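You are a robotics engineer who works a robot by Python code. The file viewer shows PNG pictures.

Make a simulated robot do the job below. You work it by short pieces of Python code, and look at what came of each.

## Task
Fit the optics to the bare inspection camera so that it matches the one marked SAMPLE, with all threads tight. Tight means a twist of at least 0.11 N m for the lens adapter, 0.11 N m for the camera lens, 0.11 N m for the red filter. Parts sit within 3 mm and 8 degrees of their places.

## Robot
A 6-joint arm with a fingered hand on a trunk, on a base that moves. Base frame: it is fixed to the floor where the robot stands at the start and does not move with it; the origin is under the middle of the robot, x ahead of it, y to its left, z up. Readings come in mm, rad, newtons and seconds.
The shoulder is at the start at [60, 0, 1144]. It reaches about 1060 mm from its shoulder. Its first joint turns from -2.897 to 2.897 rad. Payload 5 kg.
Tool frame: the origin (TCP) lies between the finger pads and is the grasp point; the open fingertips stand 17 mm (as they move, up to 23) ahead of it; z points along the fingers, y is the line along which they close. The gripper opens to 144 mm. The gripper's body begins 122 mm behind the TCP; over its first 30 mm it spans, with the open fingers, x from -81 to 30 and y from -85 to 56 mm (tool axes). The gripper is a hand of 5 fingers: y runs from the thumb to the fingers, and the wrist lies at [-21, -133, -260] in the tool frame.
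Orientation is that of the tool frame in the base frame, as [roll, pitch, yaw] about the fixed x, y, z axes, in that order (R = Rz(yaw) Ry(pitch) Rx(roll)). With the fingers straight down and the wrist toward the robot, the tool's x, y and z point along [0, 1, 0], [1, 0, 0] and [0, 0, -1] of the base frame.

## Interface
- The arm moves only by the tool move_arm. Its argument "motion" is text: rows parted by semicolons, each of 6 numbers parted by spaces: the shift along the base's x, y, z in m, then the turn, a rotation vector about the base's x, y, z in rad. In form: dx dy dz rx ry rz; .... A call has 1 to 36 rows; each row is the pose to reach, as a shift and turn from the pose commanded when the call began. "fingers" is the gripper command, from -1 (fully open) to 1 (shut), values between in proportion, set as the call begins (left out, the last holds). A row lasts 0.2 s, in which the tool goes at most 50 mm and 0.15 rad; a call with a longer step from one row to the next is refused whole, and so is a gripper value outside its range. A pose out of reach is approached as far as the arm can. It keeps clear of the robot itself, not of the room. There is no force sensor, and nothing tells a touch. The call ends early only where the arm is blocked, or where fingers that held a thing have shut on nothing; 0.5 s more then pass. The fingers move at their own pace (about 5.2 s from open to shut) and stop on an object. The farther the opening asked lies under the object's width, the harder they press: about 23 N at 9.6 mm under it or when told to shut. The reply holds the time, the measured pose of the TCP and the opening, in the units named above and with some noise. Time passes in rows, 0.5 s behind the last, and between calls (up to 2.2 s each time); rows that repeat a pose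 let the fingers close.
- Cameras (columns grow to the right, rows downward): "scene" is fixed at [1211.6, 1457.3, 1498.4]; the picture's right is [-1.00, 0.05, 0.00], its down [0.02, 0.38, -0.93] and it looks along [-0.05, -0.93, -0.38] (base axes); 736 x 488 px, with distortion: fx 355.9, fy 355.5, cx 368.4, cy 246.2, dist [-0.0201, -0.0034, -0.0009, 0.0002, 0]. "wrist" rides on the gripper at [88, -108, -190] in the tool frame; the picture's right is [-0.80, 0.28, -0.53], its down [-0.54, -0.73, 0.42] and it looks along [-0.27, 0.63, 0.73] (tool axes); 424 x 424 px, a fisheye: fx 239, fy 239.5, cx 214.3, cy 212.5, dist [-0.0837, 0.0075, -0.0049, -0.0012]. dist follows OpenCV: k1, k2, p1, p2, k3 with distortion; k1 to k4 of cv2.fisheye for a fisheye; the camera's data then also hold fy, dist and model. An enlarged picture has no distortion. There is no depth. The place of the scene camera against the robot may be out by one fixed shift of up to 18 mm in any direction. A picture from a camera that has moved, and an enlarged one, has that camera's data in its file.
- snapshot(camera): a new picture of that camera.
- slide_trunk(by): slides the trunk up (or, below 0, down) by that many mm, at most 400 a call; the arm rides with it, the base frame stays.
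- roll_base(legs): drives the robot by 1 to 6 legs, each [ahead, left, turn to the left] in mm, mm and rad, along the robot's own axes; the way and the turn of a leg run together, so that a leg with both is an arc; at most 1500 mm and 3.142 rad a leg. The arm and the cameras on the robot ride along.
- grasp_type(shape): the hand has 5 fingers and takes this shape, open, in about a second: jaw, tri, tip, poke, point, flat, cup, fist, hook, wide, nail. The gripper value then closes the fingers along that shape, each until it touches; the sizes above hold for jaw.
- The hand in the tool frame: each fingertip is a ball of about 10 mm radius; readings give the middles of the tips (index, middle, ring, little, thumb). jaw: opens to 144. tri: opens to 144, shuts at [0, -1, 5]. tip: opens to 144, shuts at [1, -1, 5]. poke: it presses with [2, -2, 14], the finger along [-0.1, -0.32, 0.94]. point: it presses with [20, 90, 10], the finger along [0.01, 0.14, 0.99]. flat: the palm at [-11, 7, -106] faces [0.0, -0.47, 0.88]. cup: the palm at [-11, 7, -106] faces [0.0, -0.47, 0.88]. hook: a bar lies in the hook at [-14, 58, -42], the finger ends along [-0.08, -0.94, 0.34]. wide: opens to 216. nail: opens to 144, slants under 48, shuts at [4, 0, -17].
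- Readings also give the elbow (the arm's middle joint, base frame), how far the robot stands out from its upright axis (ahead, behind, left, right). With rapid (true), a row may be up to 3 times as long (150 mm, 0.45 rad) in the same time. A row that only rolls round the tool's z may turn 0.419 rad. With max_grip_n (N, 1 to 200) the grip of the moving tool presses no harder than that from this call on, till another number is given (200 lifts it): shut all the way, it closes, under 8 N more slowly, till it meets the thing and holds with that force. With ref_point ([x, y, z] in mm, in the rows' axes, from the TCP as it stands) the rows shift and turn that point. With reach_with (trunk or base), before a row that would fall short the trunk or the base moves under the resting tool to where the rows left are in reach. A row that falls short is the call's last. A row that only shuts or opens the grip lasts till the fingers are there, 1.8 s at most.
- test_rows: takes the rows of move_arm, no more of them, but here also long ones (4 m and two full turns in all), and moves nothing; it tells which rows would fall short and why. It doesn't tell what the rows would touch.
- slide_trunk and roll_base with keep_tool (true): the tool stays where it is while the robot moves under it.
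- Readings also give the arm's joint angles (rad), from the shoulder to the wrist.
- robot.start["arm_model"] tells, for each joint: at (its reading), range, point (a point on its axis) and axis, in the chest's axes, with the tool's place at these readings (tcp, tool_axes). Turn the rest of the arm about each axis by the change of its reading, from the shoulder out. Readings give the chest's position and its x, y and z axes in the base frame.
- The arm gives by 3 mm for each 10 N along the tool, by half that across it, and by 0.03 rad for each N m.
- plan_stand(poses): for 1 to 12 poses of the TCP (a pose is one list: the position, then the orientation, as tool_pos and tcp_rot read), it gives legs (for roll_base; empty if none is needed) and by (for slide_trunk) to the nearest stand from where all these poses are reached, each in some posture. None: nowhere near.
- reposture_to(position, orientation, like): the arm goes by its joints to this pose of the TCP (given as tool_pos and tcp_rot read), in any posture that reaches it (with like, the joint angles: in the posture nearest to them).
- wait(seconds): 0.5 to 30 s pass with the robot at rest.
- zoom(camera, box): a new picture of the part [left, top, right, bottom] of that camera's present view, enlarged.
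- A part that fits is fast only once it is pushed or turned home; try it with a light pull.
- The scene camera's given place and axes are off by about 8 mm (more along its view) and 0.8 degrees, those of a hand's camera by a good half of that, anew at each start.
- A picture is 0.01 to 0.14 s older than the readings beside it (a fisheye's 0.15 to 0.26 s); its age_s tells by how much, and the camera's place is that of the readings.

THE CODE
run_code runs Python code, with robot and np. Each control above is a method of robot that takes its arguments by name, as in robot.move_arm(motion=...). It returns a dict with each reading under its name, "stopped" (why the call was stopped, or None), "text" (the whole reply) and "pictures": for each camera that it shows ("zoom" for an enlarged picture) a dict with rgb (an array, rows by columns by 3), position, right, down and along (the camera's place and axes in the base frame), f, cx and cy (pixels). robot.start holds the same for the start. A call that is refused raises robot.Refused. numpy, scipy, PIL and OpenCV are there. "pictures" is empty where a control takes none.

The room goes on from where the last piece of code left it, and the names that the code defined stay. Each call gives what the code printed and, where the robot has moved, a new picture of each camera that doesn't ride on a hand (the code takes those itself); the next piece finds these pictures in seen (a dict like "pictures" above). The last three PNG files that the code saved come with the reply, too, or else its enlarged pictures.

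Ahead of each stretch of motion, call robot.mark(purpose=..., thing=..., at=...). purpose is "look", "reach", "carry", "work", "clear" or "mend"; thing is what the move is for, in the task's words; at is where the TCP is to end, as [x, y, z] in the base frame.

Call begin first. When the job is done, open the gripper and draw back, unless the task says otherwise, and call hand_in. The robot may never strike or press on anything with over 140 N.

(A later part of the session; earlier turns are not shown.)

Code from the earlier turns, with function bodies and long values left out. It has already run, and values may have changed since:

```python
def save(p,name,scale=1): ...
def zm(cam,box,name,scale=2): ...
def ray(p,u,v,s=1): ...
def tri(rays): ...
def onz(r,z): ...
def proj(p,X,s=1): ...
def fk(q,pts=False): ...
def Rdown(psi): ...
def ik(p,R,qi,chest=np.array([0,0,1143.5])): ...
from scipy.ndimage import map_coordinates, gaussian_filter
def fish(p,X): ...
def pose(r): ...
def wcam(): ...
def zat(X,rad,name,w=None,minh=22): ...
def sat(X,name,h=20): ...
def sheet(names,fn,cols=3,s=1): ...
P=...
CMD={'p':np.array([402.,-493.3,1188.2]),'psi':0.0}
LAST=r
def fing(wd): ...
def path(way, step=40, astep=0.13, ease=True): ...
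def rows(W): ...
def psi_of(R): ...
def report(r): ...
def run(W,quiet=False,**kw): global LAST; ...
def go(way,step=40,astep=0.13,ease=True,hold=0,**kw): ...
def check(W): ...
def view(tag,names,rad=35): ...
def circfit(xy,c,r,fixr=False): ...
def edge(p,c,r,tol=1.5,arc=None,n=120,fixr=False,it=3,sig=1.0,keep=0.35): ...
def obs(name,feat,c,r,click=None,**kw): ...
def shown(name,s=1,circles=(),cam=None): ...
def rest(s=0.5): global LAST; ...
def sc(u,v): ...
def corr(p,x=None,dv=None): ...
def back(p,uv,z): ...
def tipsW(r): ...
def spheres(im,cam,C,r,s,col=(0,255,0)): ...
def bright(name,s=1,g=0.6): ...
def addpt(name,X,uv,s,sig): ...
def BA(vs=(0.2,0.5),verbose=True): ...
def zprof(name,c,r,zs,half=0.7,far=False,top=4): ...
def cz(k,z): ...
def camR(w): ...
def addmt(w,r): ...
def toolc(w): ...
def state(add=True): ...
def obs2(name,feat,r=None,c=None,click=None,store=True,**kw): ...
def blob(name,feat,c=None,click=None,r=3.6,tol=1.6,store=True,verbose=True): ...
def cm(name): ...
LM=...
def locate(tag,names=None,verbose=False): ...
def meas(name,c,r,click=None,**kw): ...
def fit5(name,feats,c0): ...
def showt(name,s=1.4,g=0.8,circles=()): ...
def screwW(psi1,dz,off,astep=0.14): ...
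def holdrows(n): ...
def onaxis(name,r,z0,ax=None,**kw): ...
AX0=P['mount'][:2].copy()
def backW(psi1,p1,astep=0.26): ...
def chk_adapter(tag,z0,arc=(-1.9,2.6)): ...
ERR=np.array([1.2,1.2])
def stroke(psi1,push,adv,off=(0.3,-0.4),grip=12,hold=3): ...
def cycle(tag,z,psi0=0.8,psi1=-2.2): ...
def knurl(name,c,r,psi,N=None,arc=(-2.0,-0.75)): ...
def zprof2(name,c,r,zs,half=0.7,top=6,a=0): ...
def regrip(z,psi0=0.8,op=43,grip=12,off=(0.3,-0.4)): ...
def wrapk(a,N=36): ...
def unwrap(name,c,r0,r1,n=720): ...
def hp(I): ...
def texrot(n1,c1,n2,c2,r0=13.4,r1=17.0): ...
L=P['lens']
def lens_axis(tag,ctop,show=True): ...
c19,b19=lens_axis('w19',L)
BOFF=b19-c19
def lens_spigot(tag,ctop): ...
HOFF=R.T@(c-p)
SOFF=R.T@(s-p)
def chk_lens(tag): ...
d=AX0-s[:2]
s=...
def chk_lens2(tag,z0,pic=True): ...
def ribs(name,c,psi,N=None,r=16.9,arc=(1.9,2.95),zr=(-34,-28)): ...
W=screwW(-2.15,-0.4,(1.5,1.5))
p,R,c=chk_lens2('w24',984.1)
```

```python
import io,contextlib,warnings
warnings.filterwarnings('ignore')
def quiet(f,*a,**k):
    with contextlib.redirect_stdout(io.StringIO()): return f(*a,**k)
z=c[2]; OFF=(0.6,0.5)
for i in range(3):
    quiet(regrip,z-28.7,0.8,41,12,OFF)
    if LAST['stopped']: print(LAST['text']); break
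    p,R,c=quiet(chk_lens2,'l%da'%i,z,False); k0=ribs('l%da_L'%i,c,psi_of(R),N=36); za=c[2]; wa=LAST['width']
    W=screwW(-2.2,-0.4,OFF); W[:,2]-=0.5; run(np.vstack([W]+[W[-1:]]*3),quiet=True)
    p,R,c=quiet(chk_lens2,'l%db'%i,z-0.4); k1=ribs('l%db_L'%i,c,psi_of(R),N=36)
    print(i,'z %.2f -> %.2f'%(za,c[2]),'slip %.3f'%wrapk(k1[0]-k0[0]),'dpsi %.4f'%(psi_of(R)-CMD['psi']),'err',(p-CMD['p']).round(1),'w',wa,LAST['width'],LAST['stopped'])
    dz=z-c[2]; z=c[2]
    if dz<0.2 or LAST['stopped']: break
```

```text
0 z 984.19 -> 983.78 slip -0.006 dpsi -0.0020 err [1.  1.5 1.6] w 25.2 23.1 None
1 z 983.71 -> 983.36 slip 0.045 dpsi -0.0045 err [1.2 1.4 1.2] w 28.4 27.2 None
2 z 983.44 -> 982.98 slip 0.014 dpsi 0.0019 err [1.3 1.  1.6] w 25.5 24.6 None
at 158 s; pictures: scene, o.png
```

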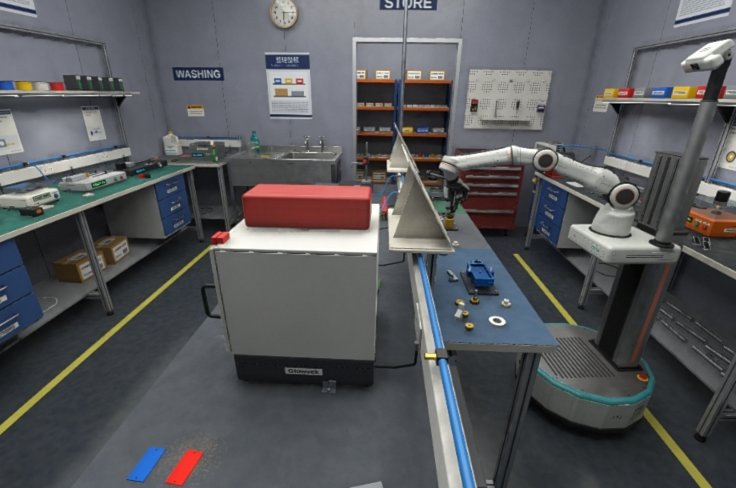

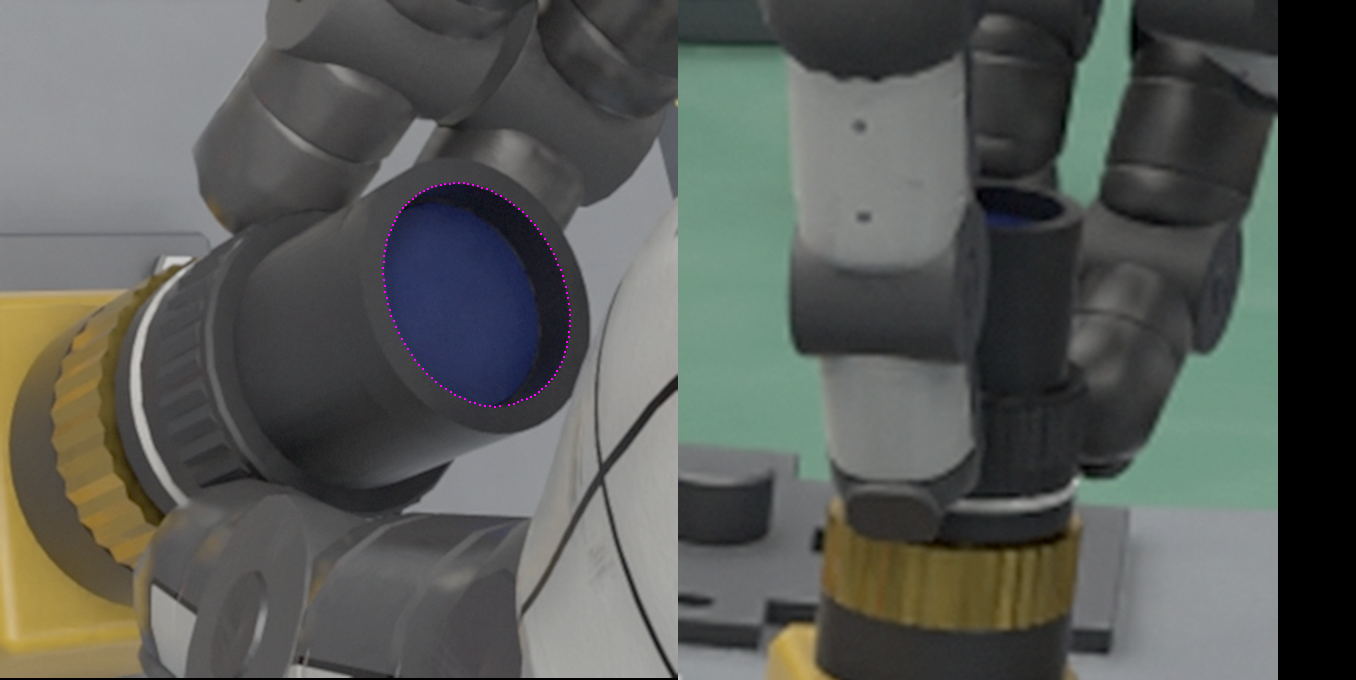

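```python
def lens_cycle(i,z,psi1=-2.2,grip=12):
    quiet(regrip,z-28.7,0.8,41,grip,OFF)
    assert not LAST['stopped'],LAST['text']
    p,R,c=quiet(chk_lens2,'l%da'%i,z,False); k0=ribs('l%da_L'%i,c,psi_of(R),N=36); za=c[2]; wa=LAST['width']; adv=(0.8-psi1)*0.127
    W=screwW(psi1,-adv,OFF); W[:,2]-=0.5; run(np.vstack([W]+[W[-1:]]*3),quiet=True)
    p,R,c=quiet(chk_lens2,'l%db'%i,z-adv); k1=ribs('l%db_L'%i,c,psi_of(R),N=36)
    print(i,'z %.2f -> %.2f'%(za,c[2]),'slip %.3f'%wrapk(k1[0]-k0[0]),'dpsi %.4f'%(psi_of(R)-CMD['psi']),'err',(p-CMD['p']).round(1),'w',wa,LAST['width'],LAST['stopped'])
    return c[2],k1,psi_of(R)
for i in (3,4):
    z2,k1,a1=lens_cycle(i,z); dz=z-z2; z=z2
    if dz<0.2: break
```

```text
3 z 983.01 -> 982.78 slip 0.008 dpsi 0.0026 err [1.1 0.9 1.1] w 25.5 24.6 None
at 171 s; pictures: scene, o.png
```

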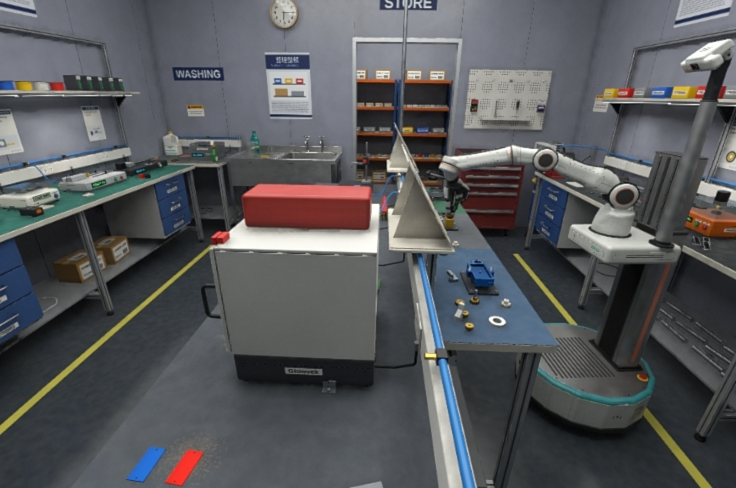

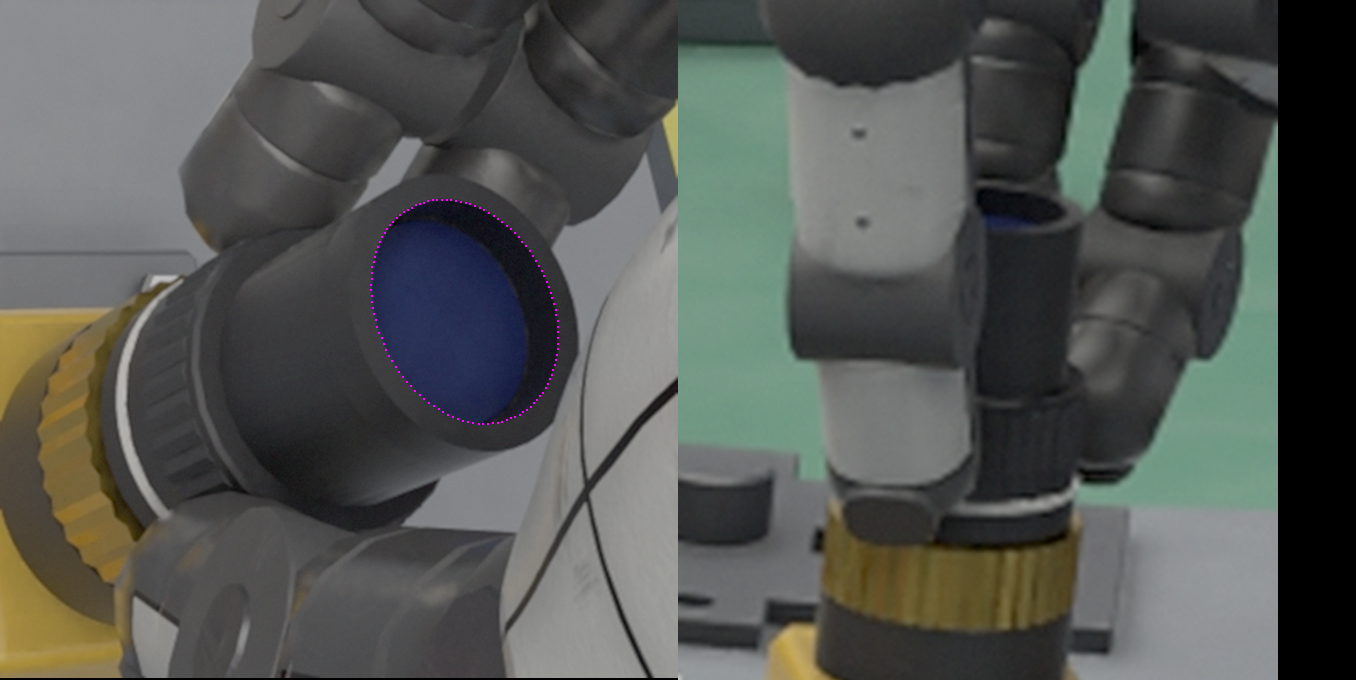

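```python
def bandz(name,ax=None,r=16.7,a=0.5,half=0.35,zr=(935,947)):
    ax=AX0 if ax is None else ax
    p=cm(name); zs=np.arange(*zr,0.05); a0=np.arctan2(*(p['position'][:2]-ax)[[1,0]])+a; an=a0+np.linspace(-half,half,80)
    X=np.stack([np.tile(ax[0]+r*np.cos(an),(len(zs),1)),np.tile(ax[1]+r*np.sin(an),(len(zs),1)),np.tile(zs[:,None],(1,80))],-1); uv=proj(p,X)
    I=map_coordinates(p['rgb'][...,2].astype(float),[uv[...,1],uv[...,0]],order=3).mean(1); I=np.maximum(I-(I.max()+np.median(I))/2,0); return round(float((I*zs).sum()/I.sum()),2)
print([(n,bandz(n)) for n in ('sw23','sw24','sl0b','sl1b','sl2b','sl3b')])
print('wrist',[(n,bandz(n+'_L',a=-0.2)) for n in ('w23','w24','l0b','l1b','l2b','l3b')],'sample',bandz('w14b_S',P['sample'][:2],a=0))
```

```text
[('sw23', 943.26), ('sw24', 942.8), ('sl0b', 942.51), ('sl1b', 942.04), ('sl2b', 941.76), ('sl3b', 941.34)]
wrist [('w23', 942.85), ('w24', 942.42), ('l0b', 942.04), ('l1b', 941.6), ('l2b', 941.33), ('l3b', 941.02)] sample 940.99
at 171 s; pictures: none, as the robot has not moved
```

```python
z,k1,a1=lens_cycle(4,982.65)
print(bandz('sl4b'),bandz('l4b_L',a=-0.2))
```

```text
4 z 982.60 -> 982.27 slip 0.017 dpsi -0.0006 err [0.8 1.1 1.8] w 26.9 25.5 None
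941.02 940.52
at 184 s; pictures: scene, o.png
```

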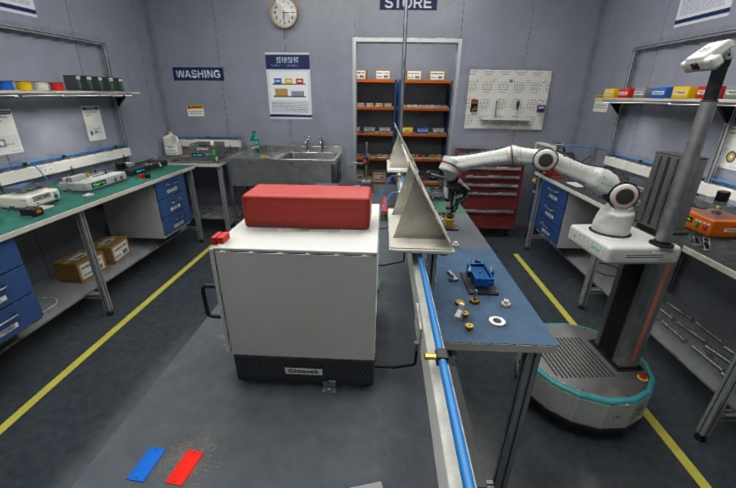

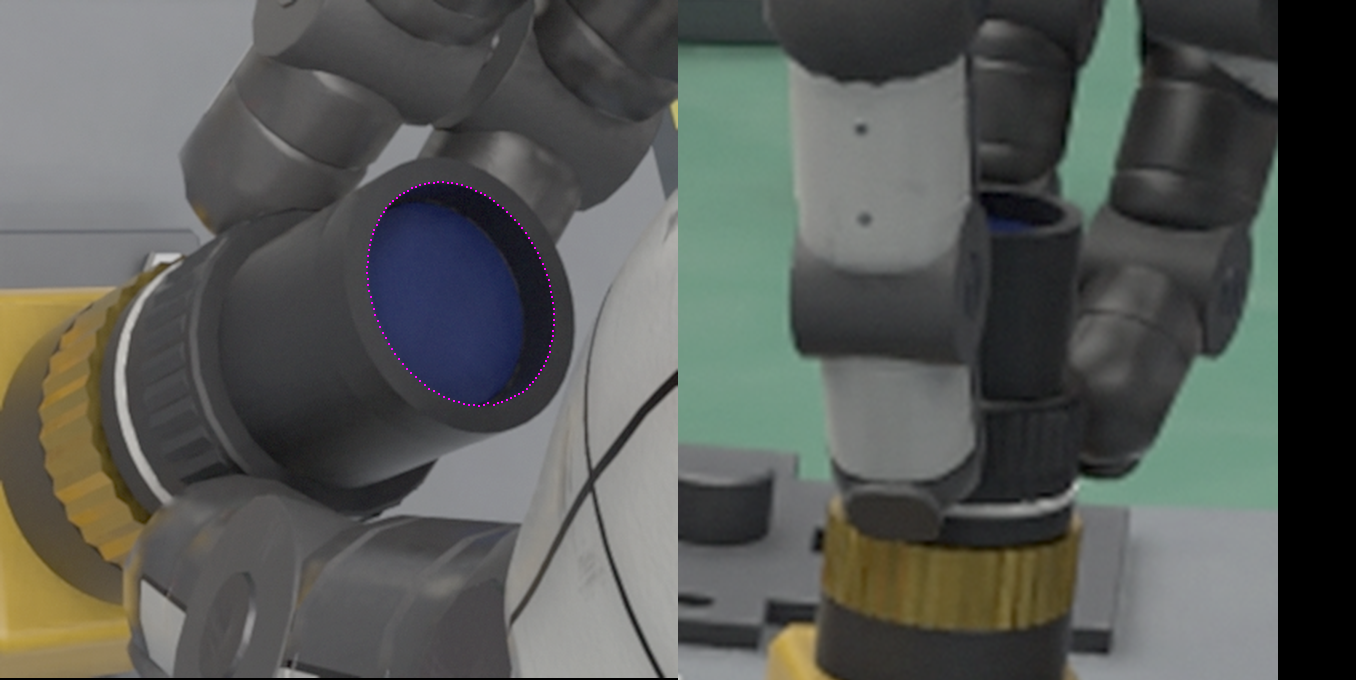

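```python
z,k1,a1=lens_cycle(5,982.25,psi1=-1.15,grip=22)
print(bandz('sl5b',a=-0.3),bandz('l5b_L',a=-0.2))
def lens_step(tag,da):
    global k1,a1,z
    W=screwW(CMD['psi']-da,0,OFF); run(np.vstack([W]+[W[-1:]]*3),quiet=True)
    p,R,c=quiet(chk_lens2,tag,z); k=ribs(tag+'_L',c,psi_of(R),N=36)
    print(tag,'z %.2f'%c[2],'hand %.3f slip %.3f'%(a1-psi_of(R),(k[0]-k1[0]+0.02)%(np.pi/18)-0.02),'dpsi %.4f'%(psi_of(R)-CMD['psi']),k,LAST['stopped']); k1=k;a1=psi_of(R);z=c[2]
```

```text
5 z 982.29 -> 981.68 slip -0.046 dpsi 0.0070 err [-3.7 -0.7  0. ] w 28.1 24.7 None
940.87 940.07
at 196 s; pictures: scene, o.png
```

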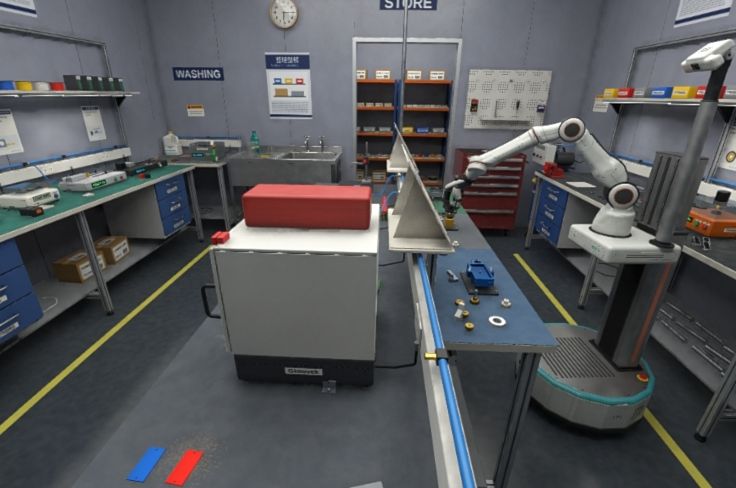

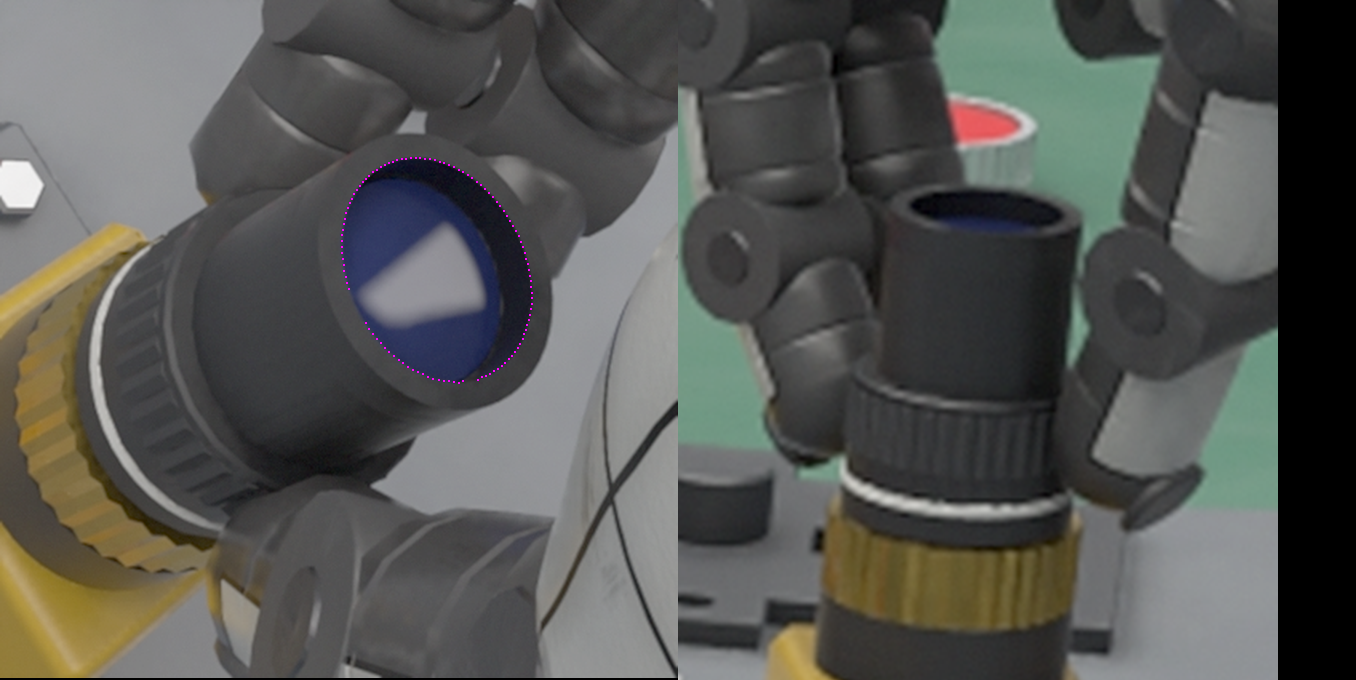

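```python
report(LAST); p,R,c=chk_lens2('l5b',981.9); print(ribs('l5b_L',c,psi_of(R),N=36))
print(knurl('l5b_L',np.r_[AX0,935.2],18.2,0,N=36,arc=(1.0,1.9)),knurl('w18_held',np.r_[AX0,935.2],18.2,0,N=36,arc=(1.0,1.9)))
```

```text
t 195.6 pos [ 693.8 -370.3  952.5] err [-5.  -1.4 -0.3] psi -1.144 (cmd -1.150) tilt [-0.004  0.001] w 24.7 stopped None
   tips [[11.9, 24.2, 5.1], [-13.5, 18.5, 3.5], [-6.3, -20.3, 3.3]] q [0.429, 0.66, 0.0, 1.471, -0.927, 0.731, 1.047] chest [0.3, -0.5, 1144.9]
locate l5b ['bolt@A', 'bolt@B', 'bolt@D'] cost 3.3 dv [ 1.14 -0.38  0.37 -1.69 -1.77 -0.08]
   true tool [ 695.05 -369.67  952.82] err [-3.7  -0.77  0.02] dpsi 0.0070 tilt [-0.0025, -0.0021]
l5b_L at z [ 700.89 -367.77  981.9 ] r 11.274 sd 0.04 frac 0.95 by size [ 700.96 -367.5   982.23]
   on axis z 981.68 lateral miss 0.15
in hand [  5.79   0.77 -28.88]
(-0.0101, 92.7)
(0.0249, 0.22) (0.0375, 0.217)
at 196 s; pictures: o.png
```

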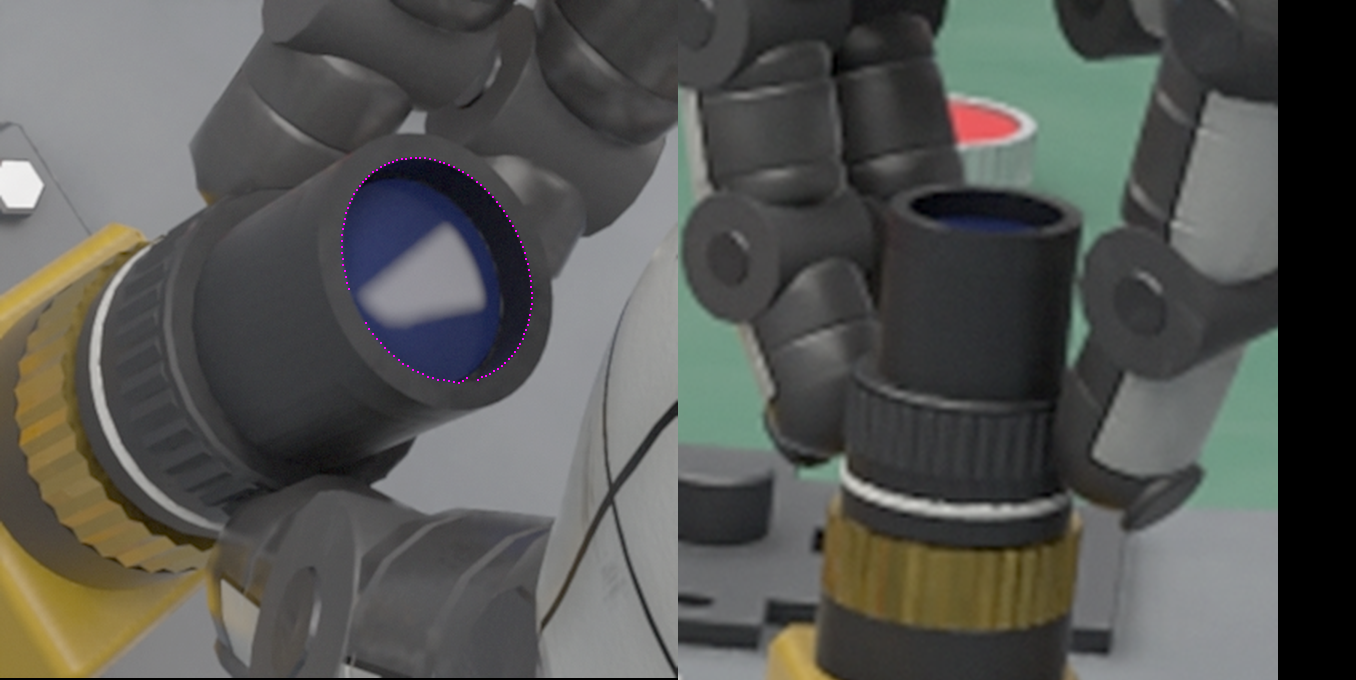

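```python
run(holdrows(1),fingers=fing(38))
p,R,c=quiet(chk_lens2,'l6o',981.9); print('open',c[2],ribs('l6o_L',c,psi_of(R),N=36),'dpsi %.4f'%(psi_of(R)-CMD['psi']),R.T@(c-p))
run(holdrows(1),fingers=1,max_grip_n=20)
p,R,c=quiet(chk_lens2,'l6a',981.9); k1=ribs('l6a_L',c,psi_of(R),N=36); a1=psi_of(R); z=c[2]; print('shut',z,k1,'dpsi %.4f'%(psi_of(R)-CMD['psi']),R.T@(c-p))
lens_step('l6b',0.14); report(LAST)
```

```text
t 197.7 pos [ 697.9 -368.5  952.2] err [-0.9  0.4 -0.6] psi -1.147 (cmd -1.150) tilt [-0.003 -0.001] w 38.3 stopped None
   tips [[13.4, 28.8, 5.7], [-13.1, 29.4, 5.4], [-0.4, -30.0, 4.4]] q [0.426, 0.665, 0.0, 1.463, -0.929, 0.738, 1.052] chest [3.3, -0.7, 1143.2]
open 981.7265537135254 (0.0001, 111.6) dpsi 0.0020 [  0.33    0.302 -27.444]
t 199.2 pos [ 698.  -368.2  952.2] err [-0.8  0.7 -0.6] psi -1.147 (cmd -1.150) tilt [-0.003 -0.002] w 24.4 stopped None
   tips [[13.7, 22.2, 6.3], [-13.6, 20.9, 5.2], [-0.1, -24.4, 4.0]] q [0.424, 0.665, 0.0, 1.463, -0.93, 0.737, 1.056] chest [3.2, -0.6, 1143.2]
shut 981.7106888941532 (-0.0038, 115.9) dpsi 0.0021 [  1.342   1.003 -29.006]
l6b z 982.04 hand 0.135 slip 0.137 dpsi 0.0072 (-0.0414, 106.4) None
t 200.6 pos [ 699.2 -368.3  953.7] err [0.4 0.5 0.9] psi -1.282 (cmd -1.290) tilt [ 0.001 -0.003] w 24.6 stopped None
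   tips [[12.9, 20.9, 4.9], [-13.6, 20.9, 5.2], [-2.8, -24.4, 3.9]] q [0.401, 0.693, 0.0, 1.415, -0.988, 0.86, 1.157] chest [3.6, -0.6, 1143.2]
at 201 s; pictures: scene, o.png
```

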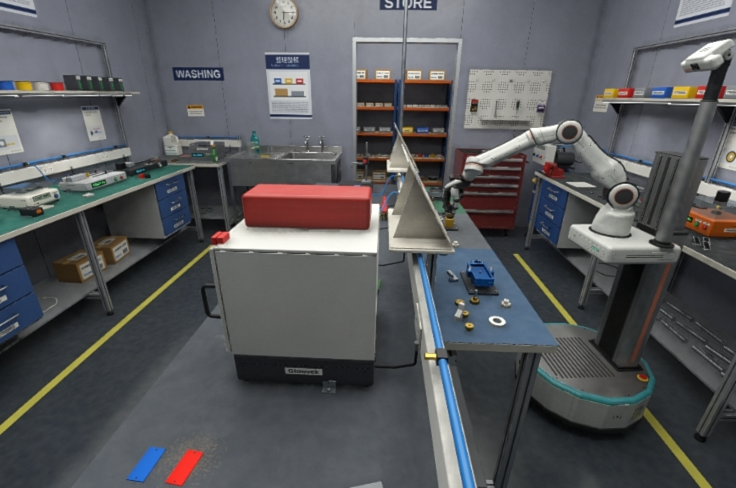

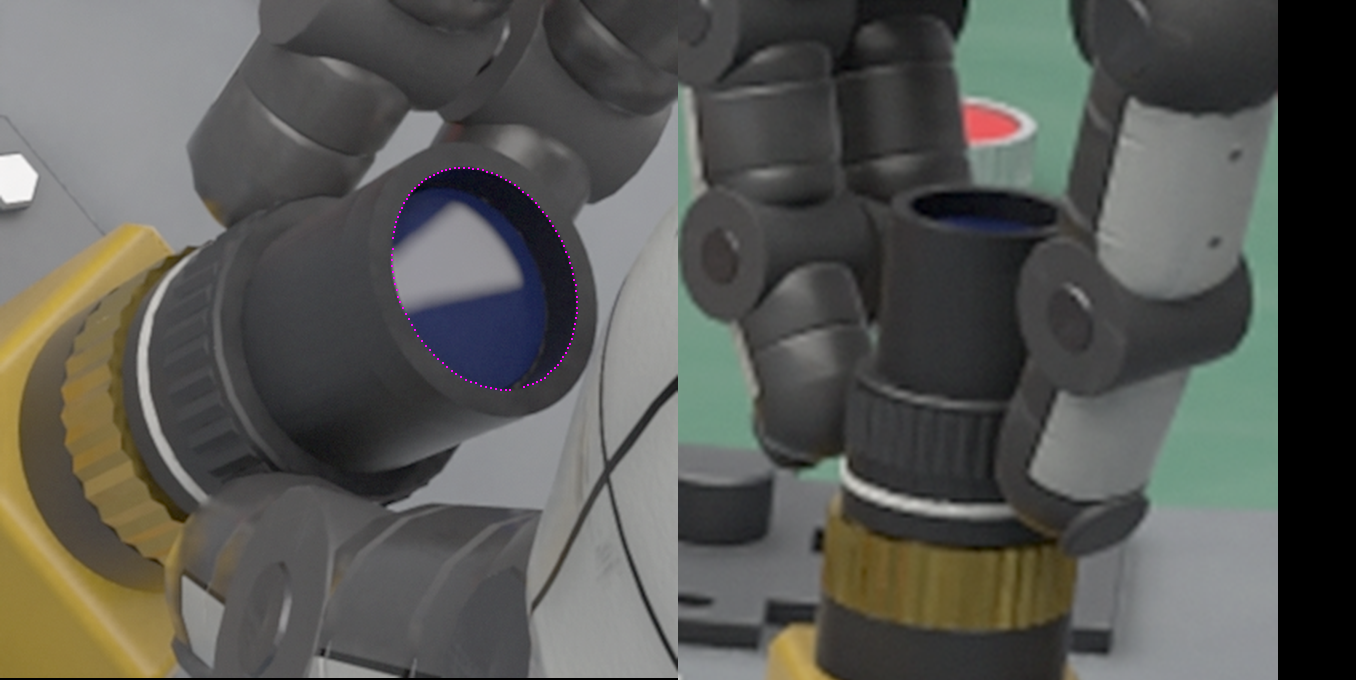

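```python
ZL=981.85
print('plate edge',onz(ray(cm('v1_light'),58,527-424),852),onz(ray(cm('v1_light'),286,504-424),852))
G=P['light']; c0=CMD['p'].copy()
W=path([(c0+[0,0,30],CMD['psi']+0.05),(c0+[0,0,62],CMD['psi']+0.2),(c0+[0,35,80],-0.9),([G[0],G[1]-50,960],0.4),([G[0]-1.2,G[1]-1,915],0.5)],step=40,astep=0.145)
check(W)
```

```text
plate edge [683.497 192.566 852.   ] [789.706 183.754 852.   ]
[ 698.79 -368.8   972.03   -1.26] [ 0.41  0.66  1.42 -0.96  0.86  1.09] 
[ 698.79 -368.8  1004.2    -1.14] [ 0.43  0.6   1.43 -0.87  0.81  0.92] 
[ 698.79 -352.27 1023.3    -1.  ] [ 0.43  0.54  1.48 -0.77  0.74  0.76] 
[ 698.59 -323.21 1030.77   -0.86] [ 0.42  0.48  1.55 -0.67  0.66  0.63] 
[ 697.85 -285.46 1023.53   -0.73] [ 0.39  0.44  1.64 -0.59  0.57  0.54] 
[ 697.12 -247.7  1016.28   -0.61] [ 0.36  0.4   1.71 -0.49  0.49  0.41] 
[ 696.39 -209.95 1009.04   -0.48] [ 0.32  0.38  1.77 -0.36  0.43  0.25] 
[ 695.65 -172.19 1001.79   -0.35] [ 0.29  0.36  1.81 -0.2   0.38  0.06] 
[ 694.92 -134.44  994.55   -0.22] [ 0.25  0.35  1.85 -0.02  0.35 -0.18] 
[694.19 -96.68 987.31  -0.09] [ 0.21  0.35  1.87  0.18  0.34 -0.44] 
[693.45 -58.93 980.06   0.04] [ 0.17  0.35  1.88  0.36  0.35 -0.69] 
[692.72 -21.18 972.82   0.17] [ 0.13  0.36  1.89  0.51  0.37 -0.91] 
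[691.99  16.58 965.57   0.3 ] [ 0.09  0.38  1.88  0.62  0.41 -1.1 ] 
[691.26  52.16 954.01   0.41] [ 0.04  0.41  1.87  0.7   0.44 -1.25] 
[690.57  80.47 928.     0.47] [-0.    0.47  1.86  0.81  0.41 -1.37] 
[690.22  94.63 915.     0.5 ] [-0.02  0.49  1.86  0.87  0.4  -1.44]
at 201 s; pictures: none, as the robot has not moved
```

```python
robot.mark(purpose='clear',thing='camera lens',at=[699,-369,1015])
run(holdrows(1),fingers=fing(44))
p,R,c=quiet(chk_lens2,'l7o',981.9,False); print('open',c[2],ribs('l7o_L',c,psi_of(R),N=36),'dpsi %.4f'%(psi_of(R)-CMD['psi']))
robot.mark(purpose='reach',thing='ring light',at=[691,96,868])
r=run(np.vstack([W]+[W[-1:]]*3),fingers=fing(74))
w,p,R=locate('g1',names=['gear','green','light'])
zat(G,42,'g1_G',w); c,cs=meas('g1_G',G,28.0,tol=1.5); meas('g1_G',c,14.25,tol=0.6); print('rel',c-p)
zat(P['white'],45,'g1_white',w)
save(w,'w.png',2)
```

```text
t 202.3 pos [ 698.9 -368.4  953.8] err [0.1 0.4 1. ] psi -1.289 (cmd -1.290) tilt [-0.001 -0.001] w 44.0 stopped None
   tips [[12.6, 31.5, 6.5], [-12.4, 30.9, 5.9], [0.0, -34.1, 4.0]] q [0.4, 0.695, 0.0, 1.412, -0.988, 0.867, 1.159] chest [3.3, -0.7, 1143.2]
open 982.0562305306755 (-0.0352, 103.0) dpsi 0.0013
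t 207.2 pos [690.1  93.  916.1] err [-0.1 -1.6  1.1] psi 0.500 (cmd 0.500) tilt [-0.003  0.001] w 72.1 stopped None
   tips [[12.1, 47.3, 6.1], [-13.4, 46.9, 6.2], [-0.2, -47.6, 4.4]] q [-0.019, 0.492, 0.0, 1.854, 0.857, 0.403, -1.424] chest [0.4, 0.5, 1143.5]
locate g1 ['gear', 'green', 'light'] cost 1.3 dv [-0.53  0.01 -0.75 -0.48 -0.26  0.  ]
   true tool [690.91  94.2  915.44] err [ 0.69 -0.43  0.44] dpsi -0.0008 tilt [-0.0002, -0.0005]
g1_G at z [691.51  95.69 865.38] r 27.879 sd 0.03 frac 1.00 by size [692.08  95.57 864.37]
g1_G at z [691.51  95.7  865.38] r 14.206 sd 0.01 frac 1.00 by size [691.91  95.62 864.65]
rel [  0.6     1.485 -50.055]
at 207 s; pictures: scene, w.png
```

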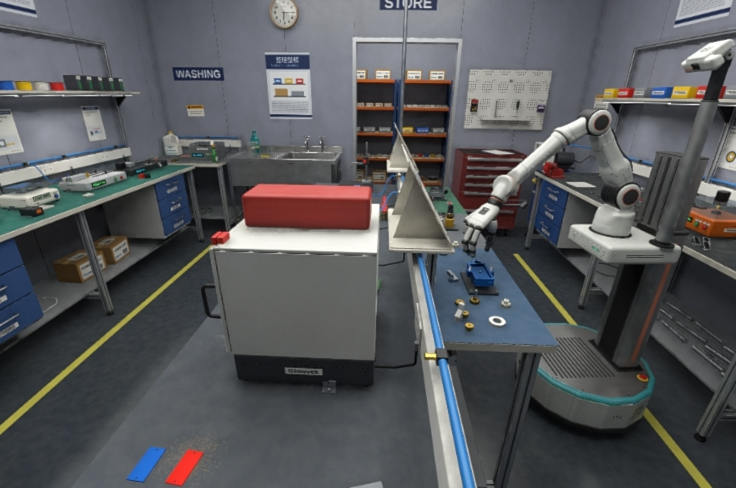

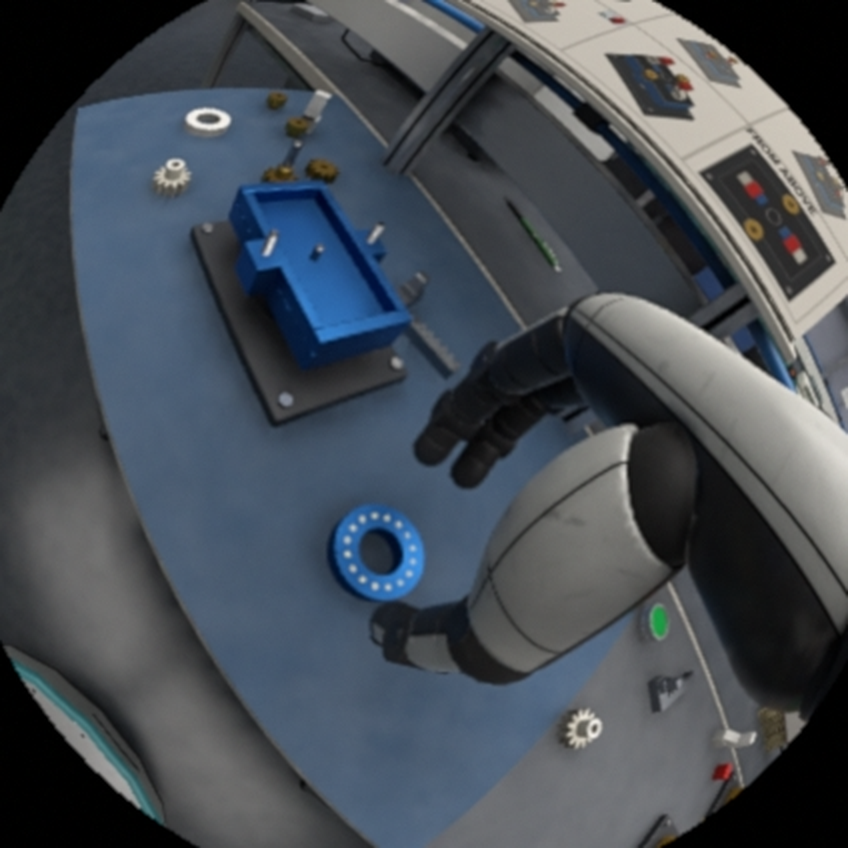

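```python
tgt=np.r_[G[:2]-[0.8,0.0],867.6]
r=go([(tgt+[0,0,20],0.5),(tgt,0.5)],step=17,hold=1,fingers=fing(67))
r=run(holdrows(2),fingers=1,max_grip_n=10)
LM.pop('light',None)
w,p,R=locate('g2',names=['gear','green'])
zat(G,42,'g2_G',w); c,cs=meas('g2_G',G,14.22,tol=2); meas('g2_G',c,27.93,tol=0.6,keep=0.15); x=fit5('g2_G',[(14.22,0,1),(27.93,0,1)],c); print('in hand',R.T@(c-p),R.T@(x[:3]-p))
showt('g2_G',2).save('o.png')
```

```text
t 208.4 pos [690.5  95.6 868.2] err [-0.1 -0.   0.6] psi 0.500 (cmd 0.500) tilt [-0.005 -0.   ] w 67.2 stopped None
   tips [[12.5, 44.3, 6.4], [-13.3, 43.0, 4.9], [0.3, -43.9, 3.9]] q [-0.023, 0.585, 0.0, 1.852, 1.101, 0.351, -1.653] chest [0.6, 0.6, 1143.5]
t 210.3 pos [690.5  95.8 868.7] err [-0.1  0.2  1.1] psi 0.498 (cmd 0.500) tilt [-0.003  0.001] w 47.0 stopped None
   tips [[12.6, 32.6, 6.0], [-13.4, 32.1, 4.9], [0.0, -36.7, 4.2]] q [-0.023, 0.583, 0.0, 1.854, 1.105, 0.351, -1.656] chest [0.5, 0.6, 1143.5]
locate g2 ['gear'] cost 0.1 dv [ 0.09 -0.13  0.25 -0.28 -0.21 -0.  ]
   true tool [691.74  94.76 868.61] err [ 1.12 -0.87  1.01] dpsi -0.0005 tilt [-0.0017, 0.0007]
g2_G at z [690.77  94.98 865.38] r 14.260 sd 0.02 frac 1.00 by size [690.42  95.05 865.9 ]
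g2_G at z [690.81  94.98 865.38] r 27.956 sd 0.04 frac 0.69 by size [690.69  95.   865.55]
g2_G 5dof [690.63  95.   865.61] tilt [-0.0011, -0.0007] rms 0.037
in hand [ 0.652 -0.738  3.234] [ 0.744 -0.856  3.001]
at 210 s; pictures: scene, o.png
```

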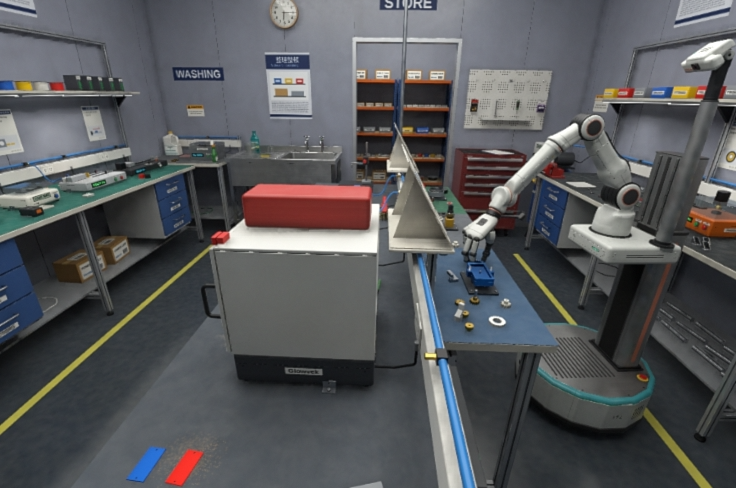

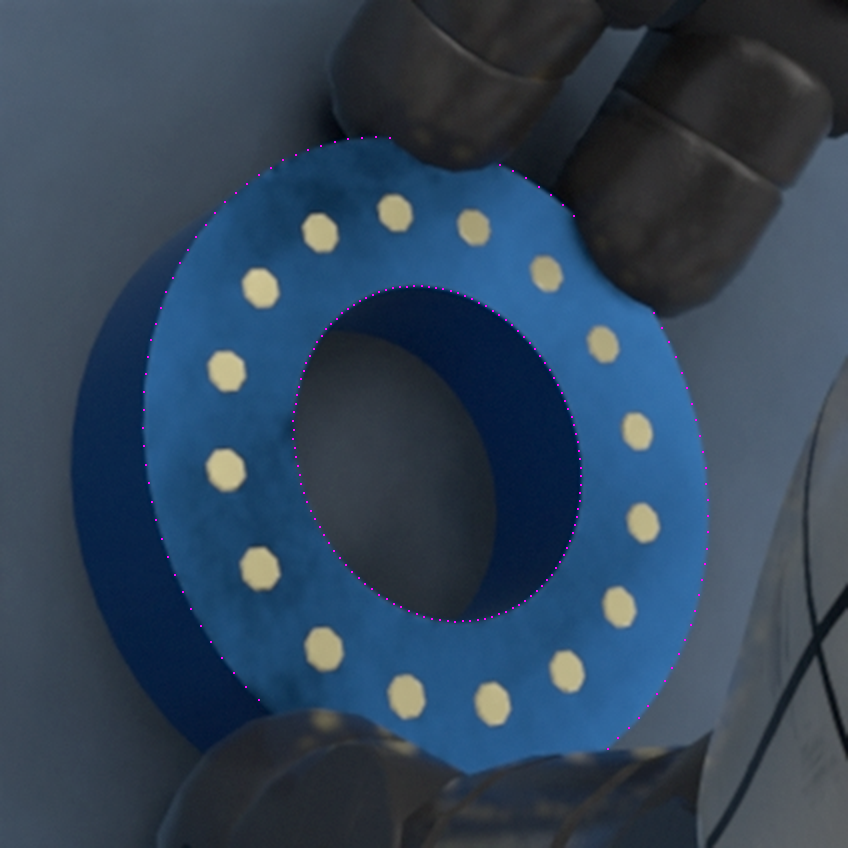

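```python
ZL=982.05; HOFF=R.T@(c-p)-[0,0,0.15]
robot.mark(purpose='carry',thing='ring light',at=[701,-368,974])
c0=CMD['p'].copy(); T_=np.r_[AX0-ERR,1003]-Rdown(0.2)@np.r_[HOFF[:2],0]
W=path([(c0+[0,0,20],0.5),(c0+[0,-22,60],0.5),(c0+[3,-130,125],0.42),(T_+[-1,90,30],0.23),(T_+[0,22,26],0.2),(T_+[0,0,13],0.2),(T_,0.2)],step=34)
r=run(np.vstack([W]+[W[-1:]]*3))
def chk_ring(tag,ri,ro,h,tol=1.5):
    w,p,R=locate(tag); c=p+R@HOFF; n=tag+'_G'; zat(c-[0,0,5],ro*1.6,n,w)
    c,cs=meas(n,c,ri,tol=tol); meas(n,c,ro,tol=0.7,keep=0.25); x=fit5(n,[(ri,0,1),(ro,0,1)],c)
    b=x[:3]-h*np.r_[x[3:],1]; print('in hand',(R.T@(x[:3]-p)).round(2),'bottom rel',(b-np.r_[AX0,ZL]).round(2))
    sat(P['mount']+[-10,0,50],'s'+tag,h=20)
    sheet([showt(n,1.6,0.8),showt('s'+tag,3,0.7,[(b,ro)]).crop((850,350,1550,1030))],'o.png'); return p,R,x,b
p,R,x,b=chk_ring('g3',14.24,27.94,13.6)
```

```text
t 215.3 pos [ 700.7 -368.7 1005. ] err [0.3 0.9 2. ] psi 0.202 (cmd 0.200) tilt [ 0.001 -0.002] w 46.6 stopped None
   tips [[12.6, 32.6, 6.0], [-13.0, 32.4, 5.6], [0.0, -36.7, 4.2]] q [0.681, 0.724, 0.0, 1.23, 0.394, 0.998, -1.51] chest [2.0, -1.0, 1143.7]
locate g3 ['bolt@A', 'bolt@B', 'bolt@C', 'gear', 'green'] cost 1.8 dv [ 0.01 -1.29  0.04 -0.37 -0.47  0.75]
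   true tool [ 701.58 -369.36 1003.99] err [1.22 0.24 0.99] dpsi 0.0016 tilt [0.0018, -0.0045]
g3_G at z [ 700.65 -368.86 1000.9 ] r 14.176 sd 0.07 frac 0.97 by size [ 701.18 -369.15 1000.06]
g3_G at z [ 700.68 -368.86 1000.9 ] r 27.846 sd 0.07 frac 0.68 by size [ 701.07 -369.07 1000.28]
g3_G 5dof [ 701.04 -369.09 1000.28] tilt [-0.005, -0.006] rms 0.061
in hand [ 0.39 -0.48  3.71] bottom rel [ 0.4  -1.1   4.63]
at 215 s; pictures: scene, o.png
```

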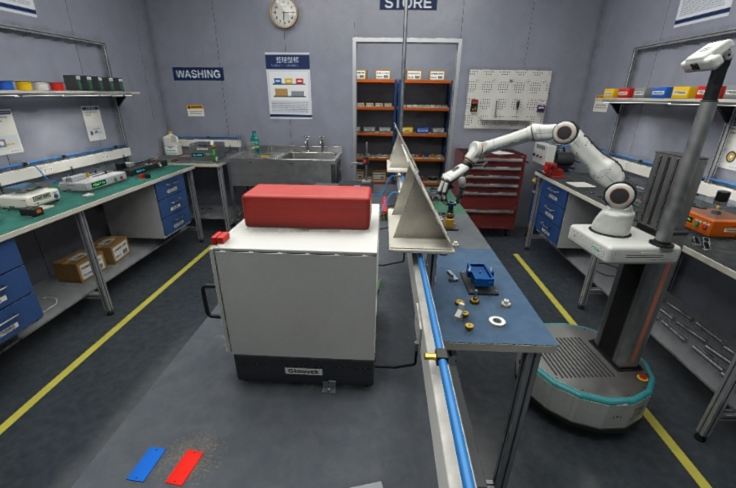

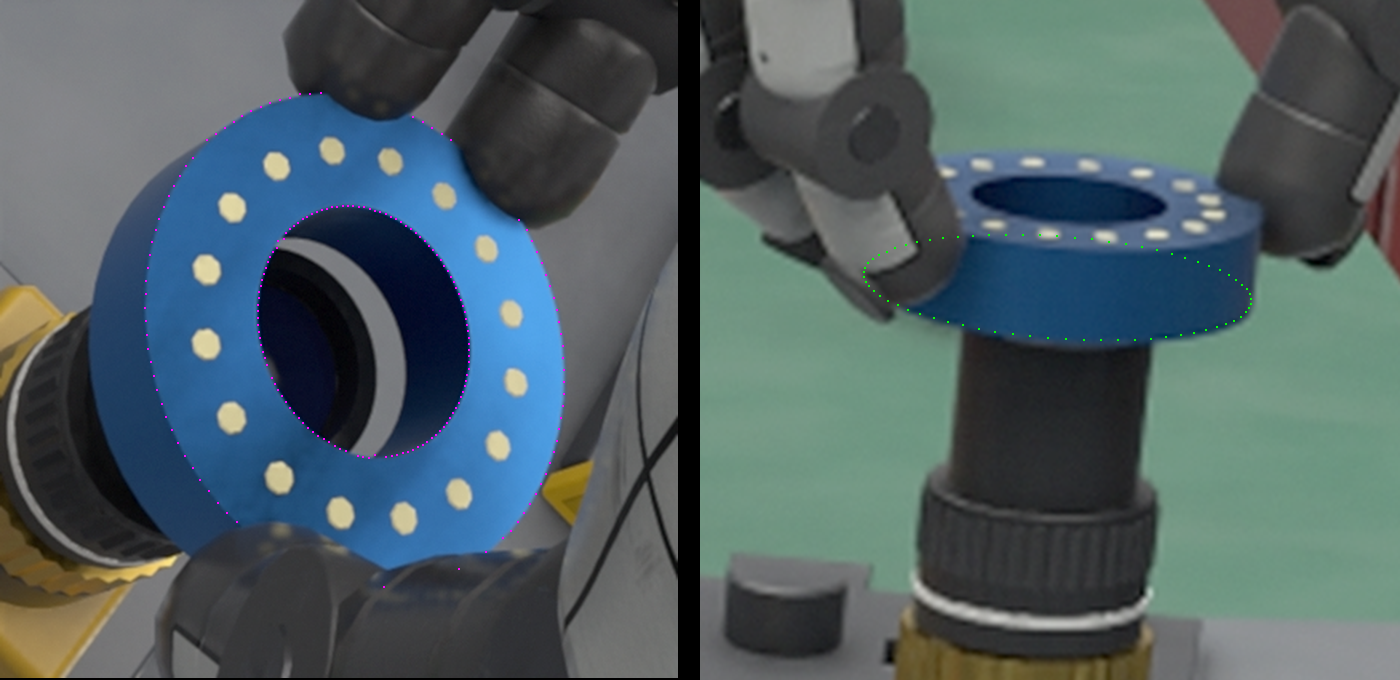

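```python
HOFF=R.T@(x[:3]-p)-[0,0,0.15]
r=go([(CMD['p']+[-0.35,0.55,-3.6],0.2)],hold=3)
p,R,x,b=chk_ring('g4',14.22,27.93,13.6)
```

```text
t 216.2 pos [ 699.2 -368.7 1000.2] err [-0.8  0.4  0.8] psi 0.202 (cmd 0.200) tilt [ 0.001 -0.002] w 46.6 stopped None
   tips [[12.6, 32.6, 6.0], [-13.0, 32.4, 5.6], [0.0, -36.7, 4.2]] q [0.681, 0.724, 0.0, 1.237, 0.401, 0.991, -1.515] chest [2.0, -1.1, 1143.7]
locate g4 ['bolt@A', 'bolt@B', 'bolt@C', 'gear', 'green'] cost 1.5 dv [ 0.25  1.06  0.37  0.75 -0.04  0.42]
   true tool [ 700.75 -367.65 1000.51] err [0.74 1.41 1.11] dpsi 0.0022 tilt [0.0014, -0.0035]
g4_G at z [ 700.12 -367.32  996.95] r 14.231 sd 0.06 frac 0.97 by size [ 700.03 -367.27  997.1 ]
g4_G at z [ 700.2  -367.33  996.95] r 27.921 sd 0.07 frac 0.68 by size [ 700.24 -367.35  996.89]
g4_G 5dof [ 700.14 -367.36  996.95] tilt [-0.0055, -0.0063] rms 0.052
in hand [ 0.42 -0.55  3.56] bottom rel [-0.49  0.64  1.3 ]
at 216 s; pictures: scene, o.png
```

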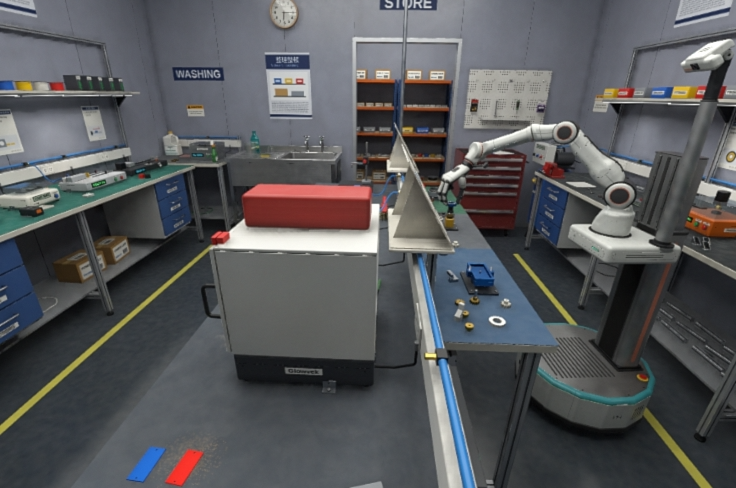

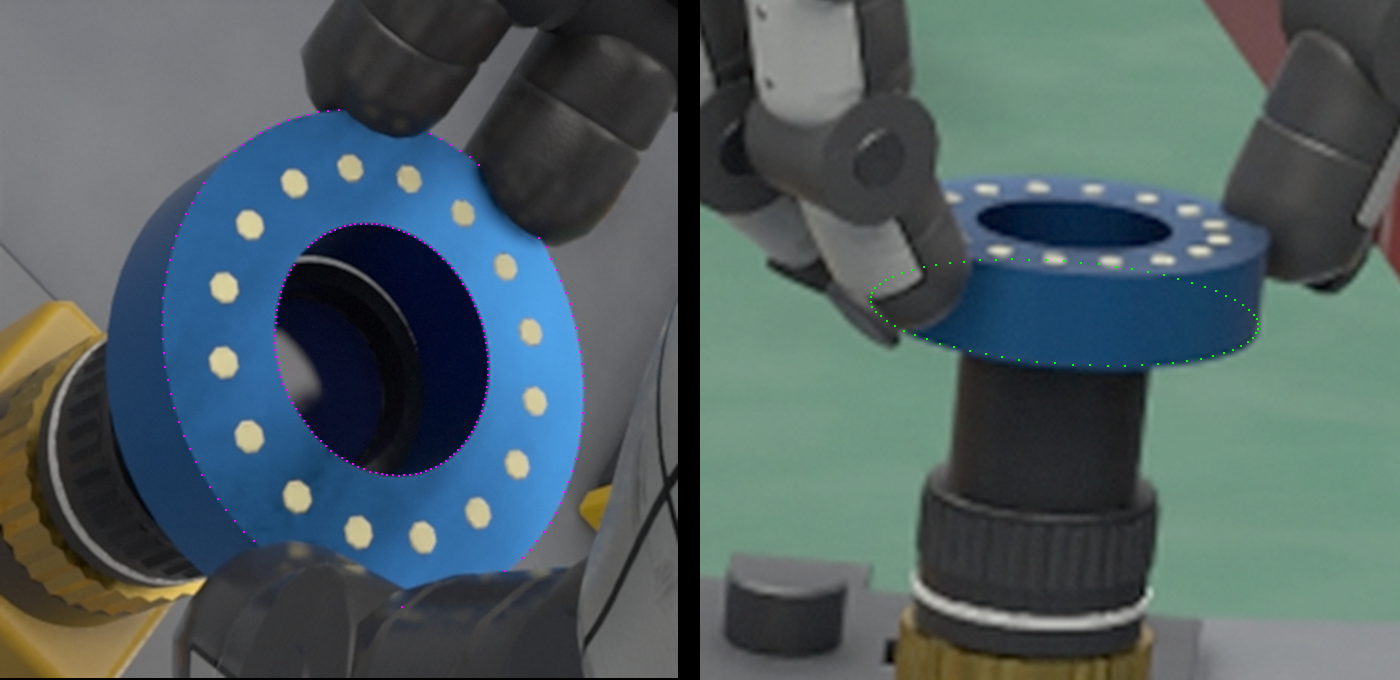

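```python
d=AX0-b[:2]; c0=CMD['p'].copy(); h=b[2]-ZL
r=run(np.array([np.r_[c0+[d[0],d[1],-dz],0.2] for dz in (h*0.4,h+0.5,h+2.4,h+2.4,h+2.4)]))
p,R,x,b=chk_ring('g5',14.22,27.93,13.6)
```

```text
t 217.4 pos [ 699.8 -368.6  997.7] err [-0.7  1.1  2. ] psi 0.202 (cmd 0.200) tilt [ 0.001 -0.002] w 46.7 stopped None
   tips [[11.8, 32.8, 6.5], [-11.9, 32.5, 5.5], [-0.8, -37.3, 4.1]] q [0.681, 0.731, 0.0, 1.236, 0.407, 0.986, -1.518] chest [2.0, -1.1, 1143.7]
locate g5 ['bolt@A', 'bolt@B', 'bolt@C', 'gear', 'green'] cost 1.1 dv [-0.44 -0.09  0.31  1.18 -0.15  1.06]
   true tool [ 701.4  -368.48  997.37] err [0.9  1.21 1.66] dpsi 0.0021 tilt [0.0018, -0.0044]
g5_G at z [ 700.51 -368.31  993.81] r 14.292 sd 0.07 frac 0.99 by size [ 699.93 -367.98  994.75]
g5_G at z [ 700.58 -368.36  993.81] r 28.053 sd 0.11 frac 0.68 by size [ 700.07 -368.08  994.63]
g5_G 5dof [ 700.43 -368.29  993.97] tilt [-0.0129, -0.0012] rms 0.060
in hand [ 0.4  -0.92  3.4 ] bottom rel [-0.11 -0.36 -1.68]
at 217 s; pictures: scene, o.png
```

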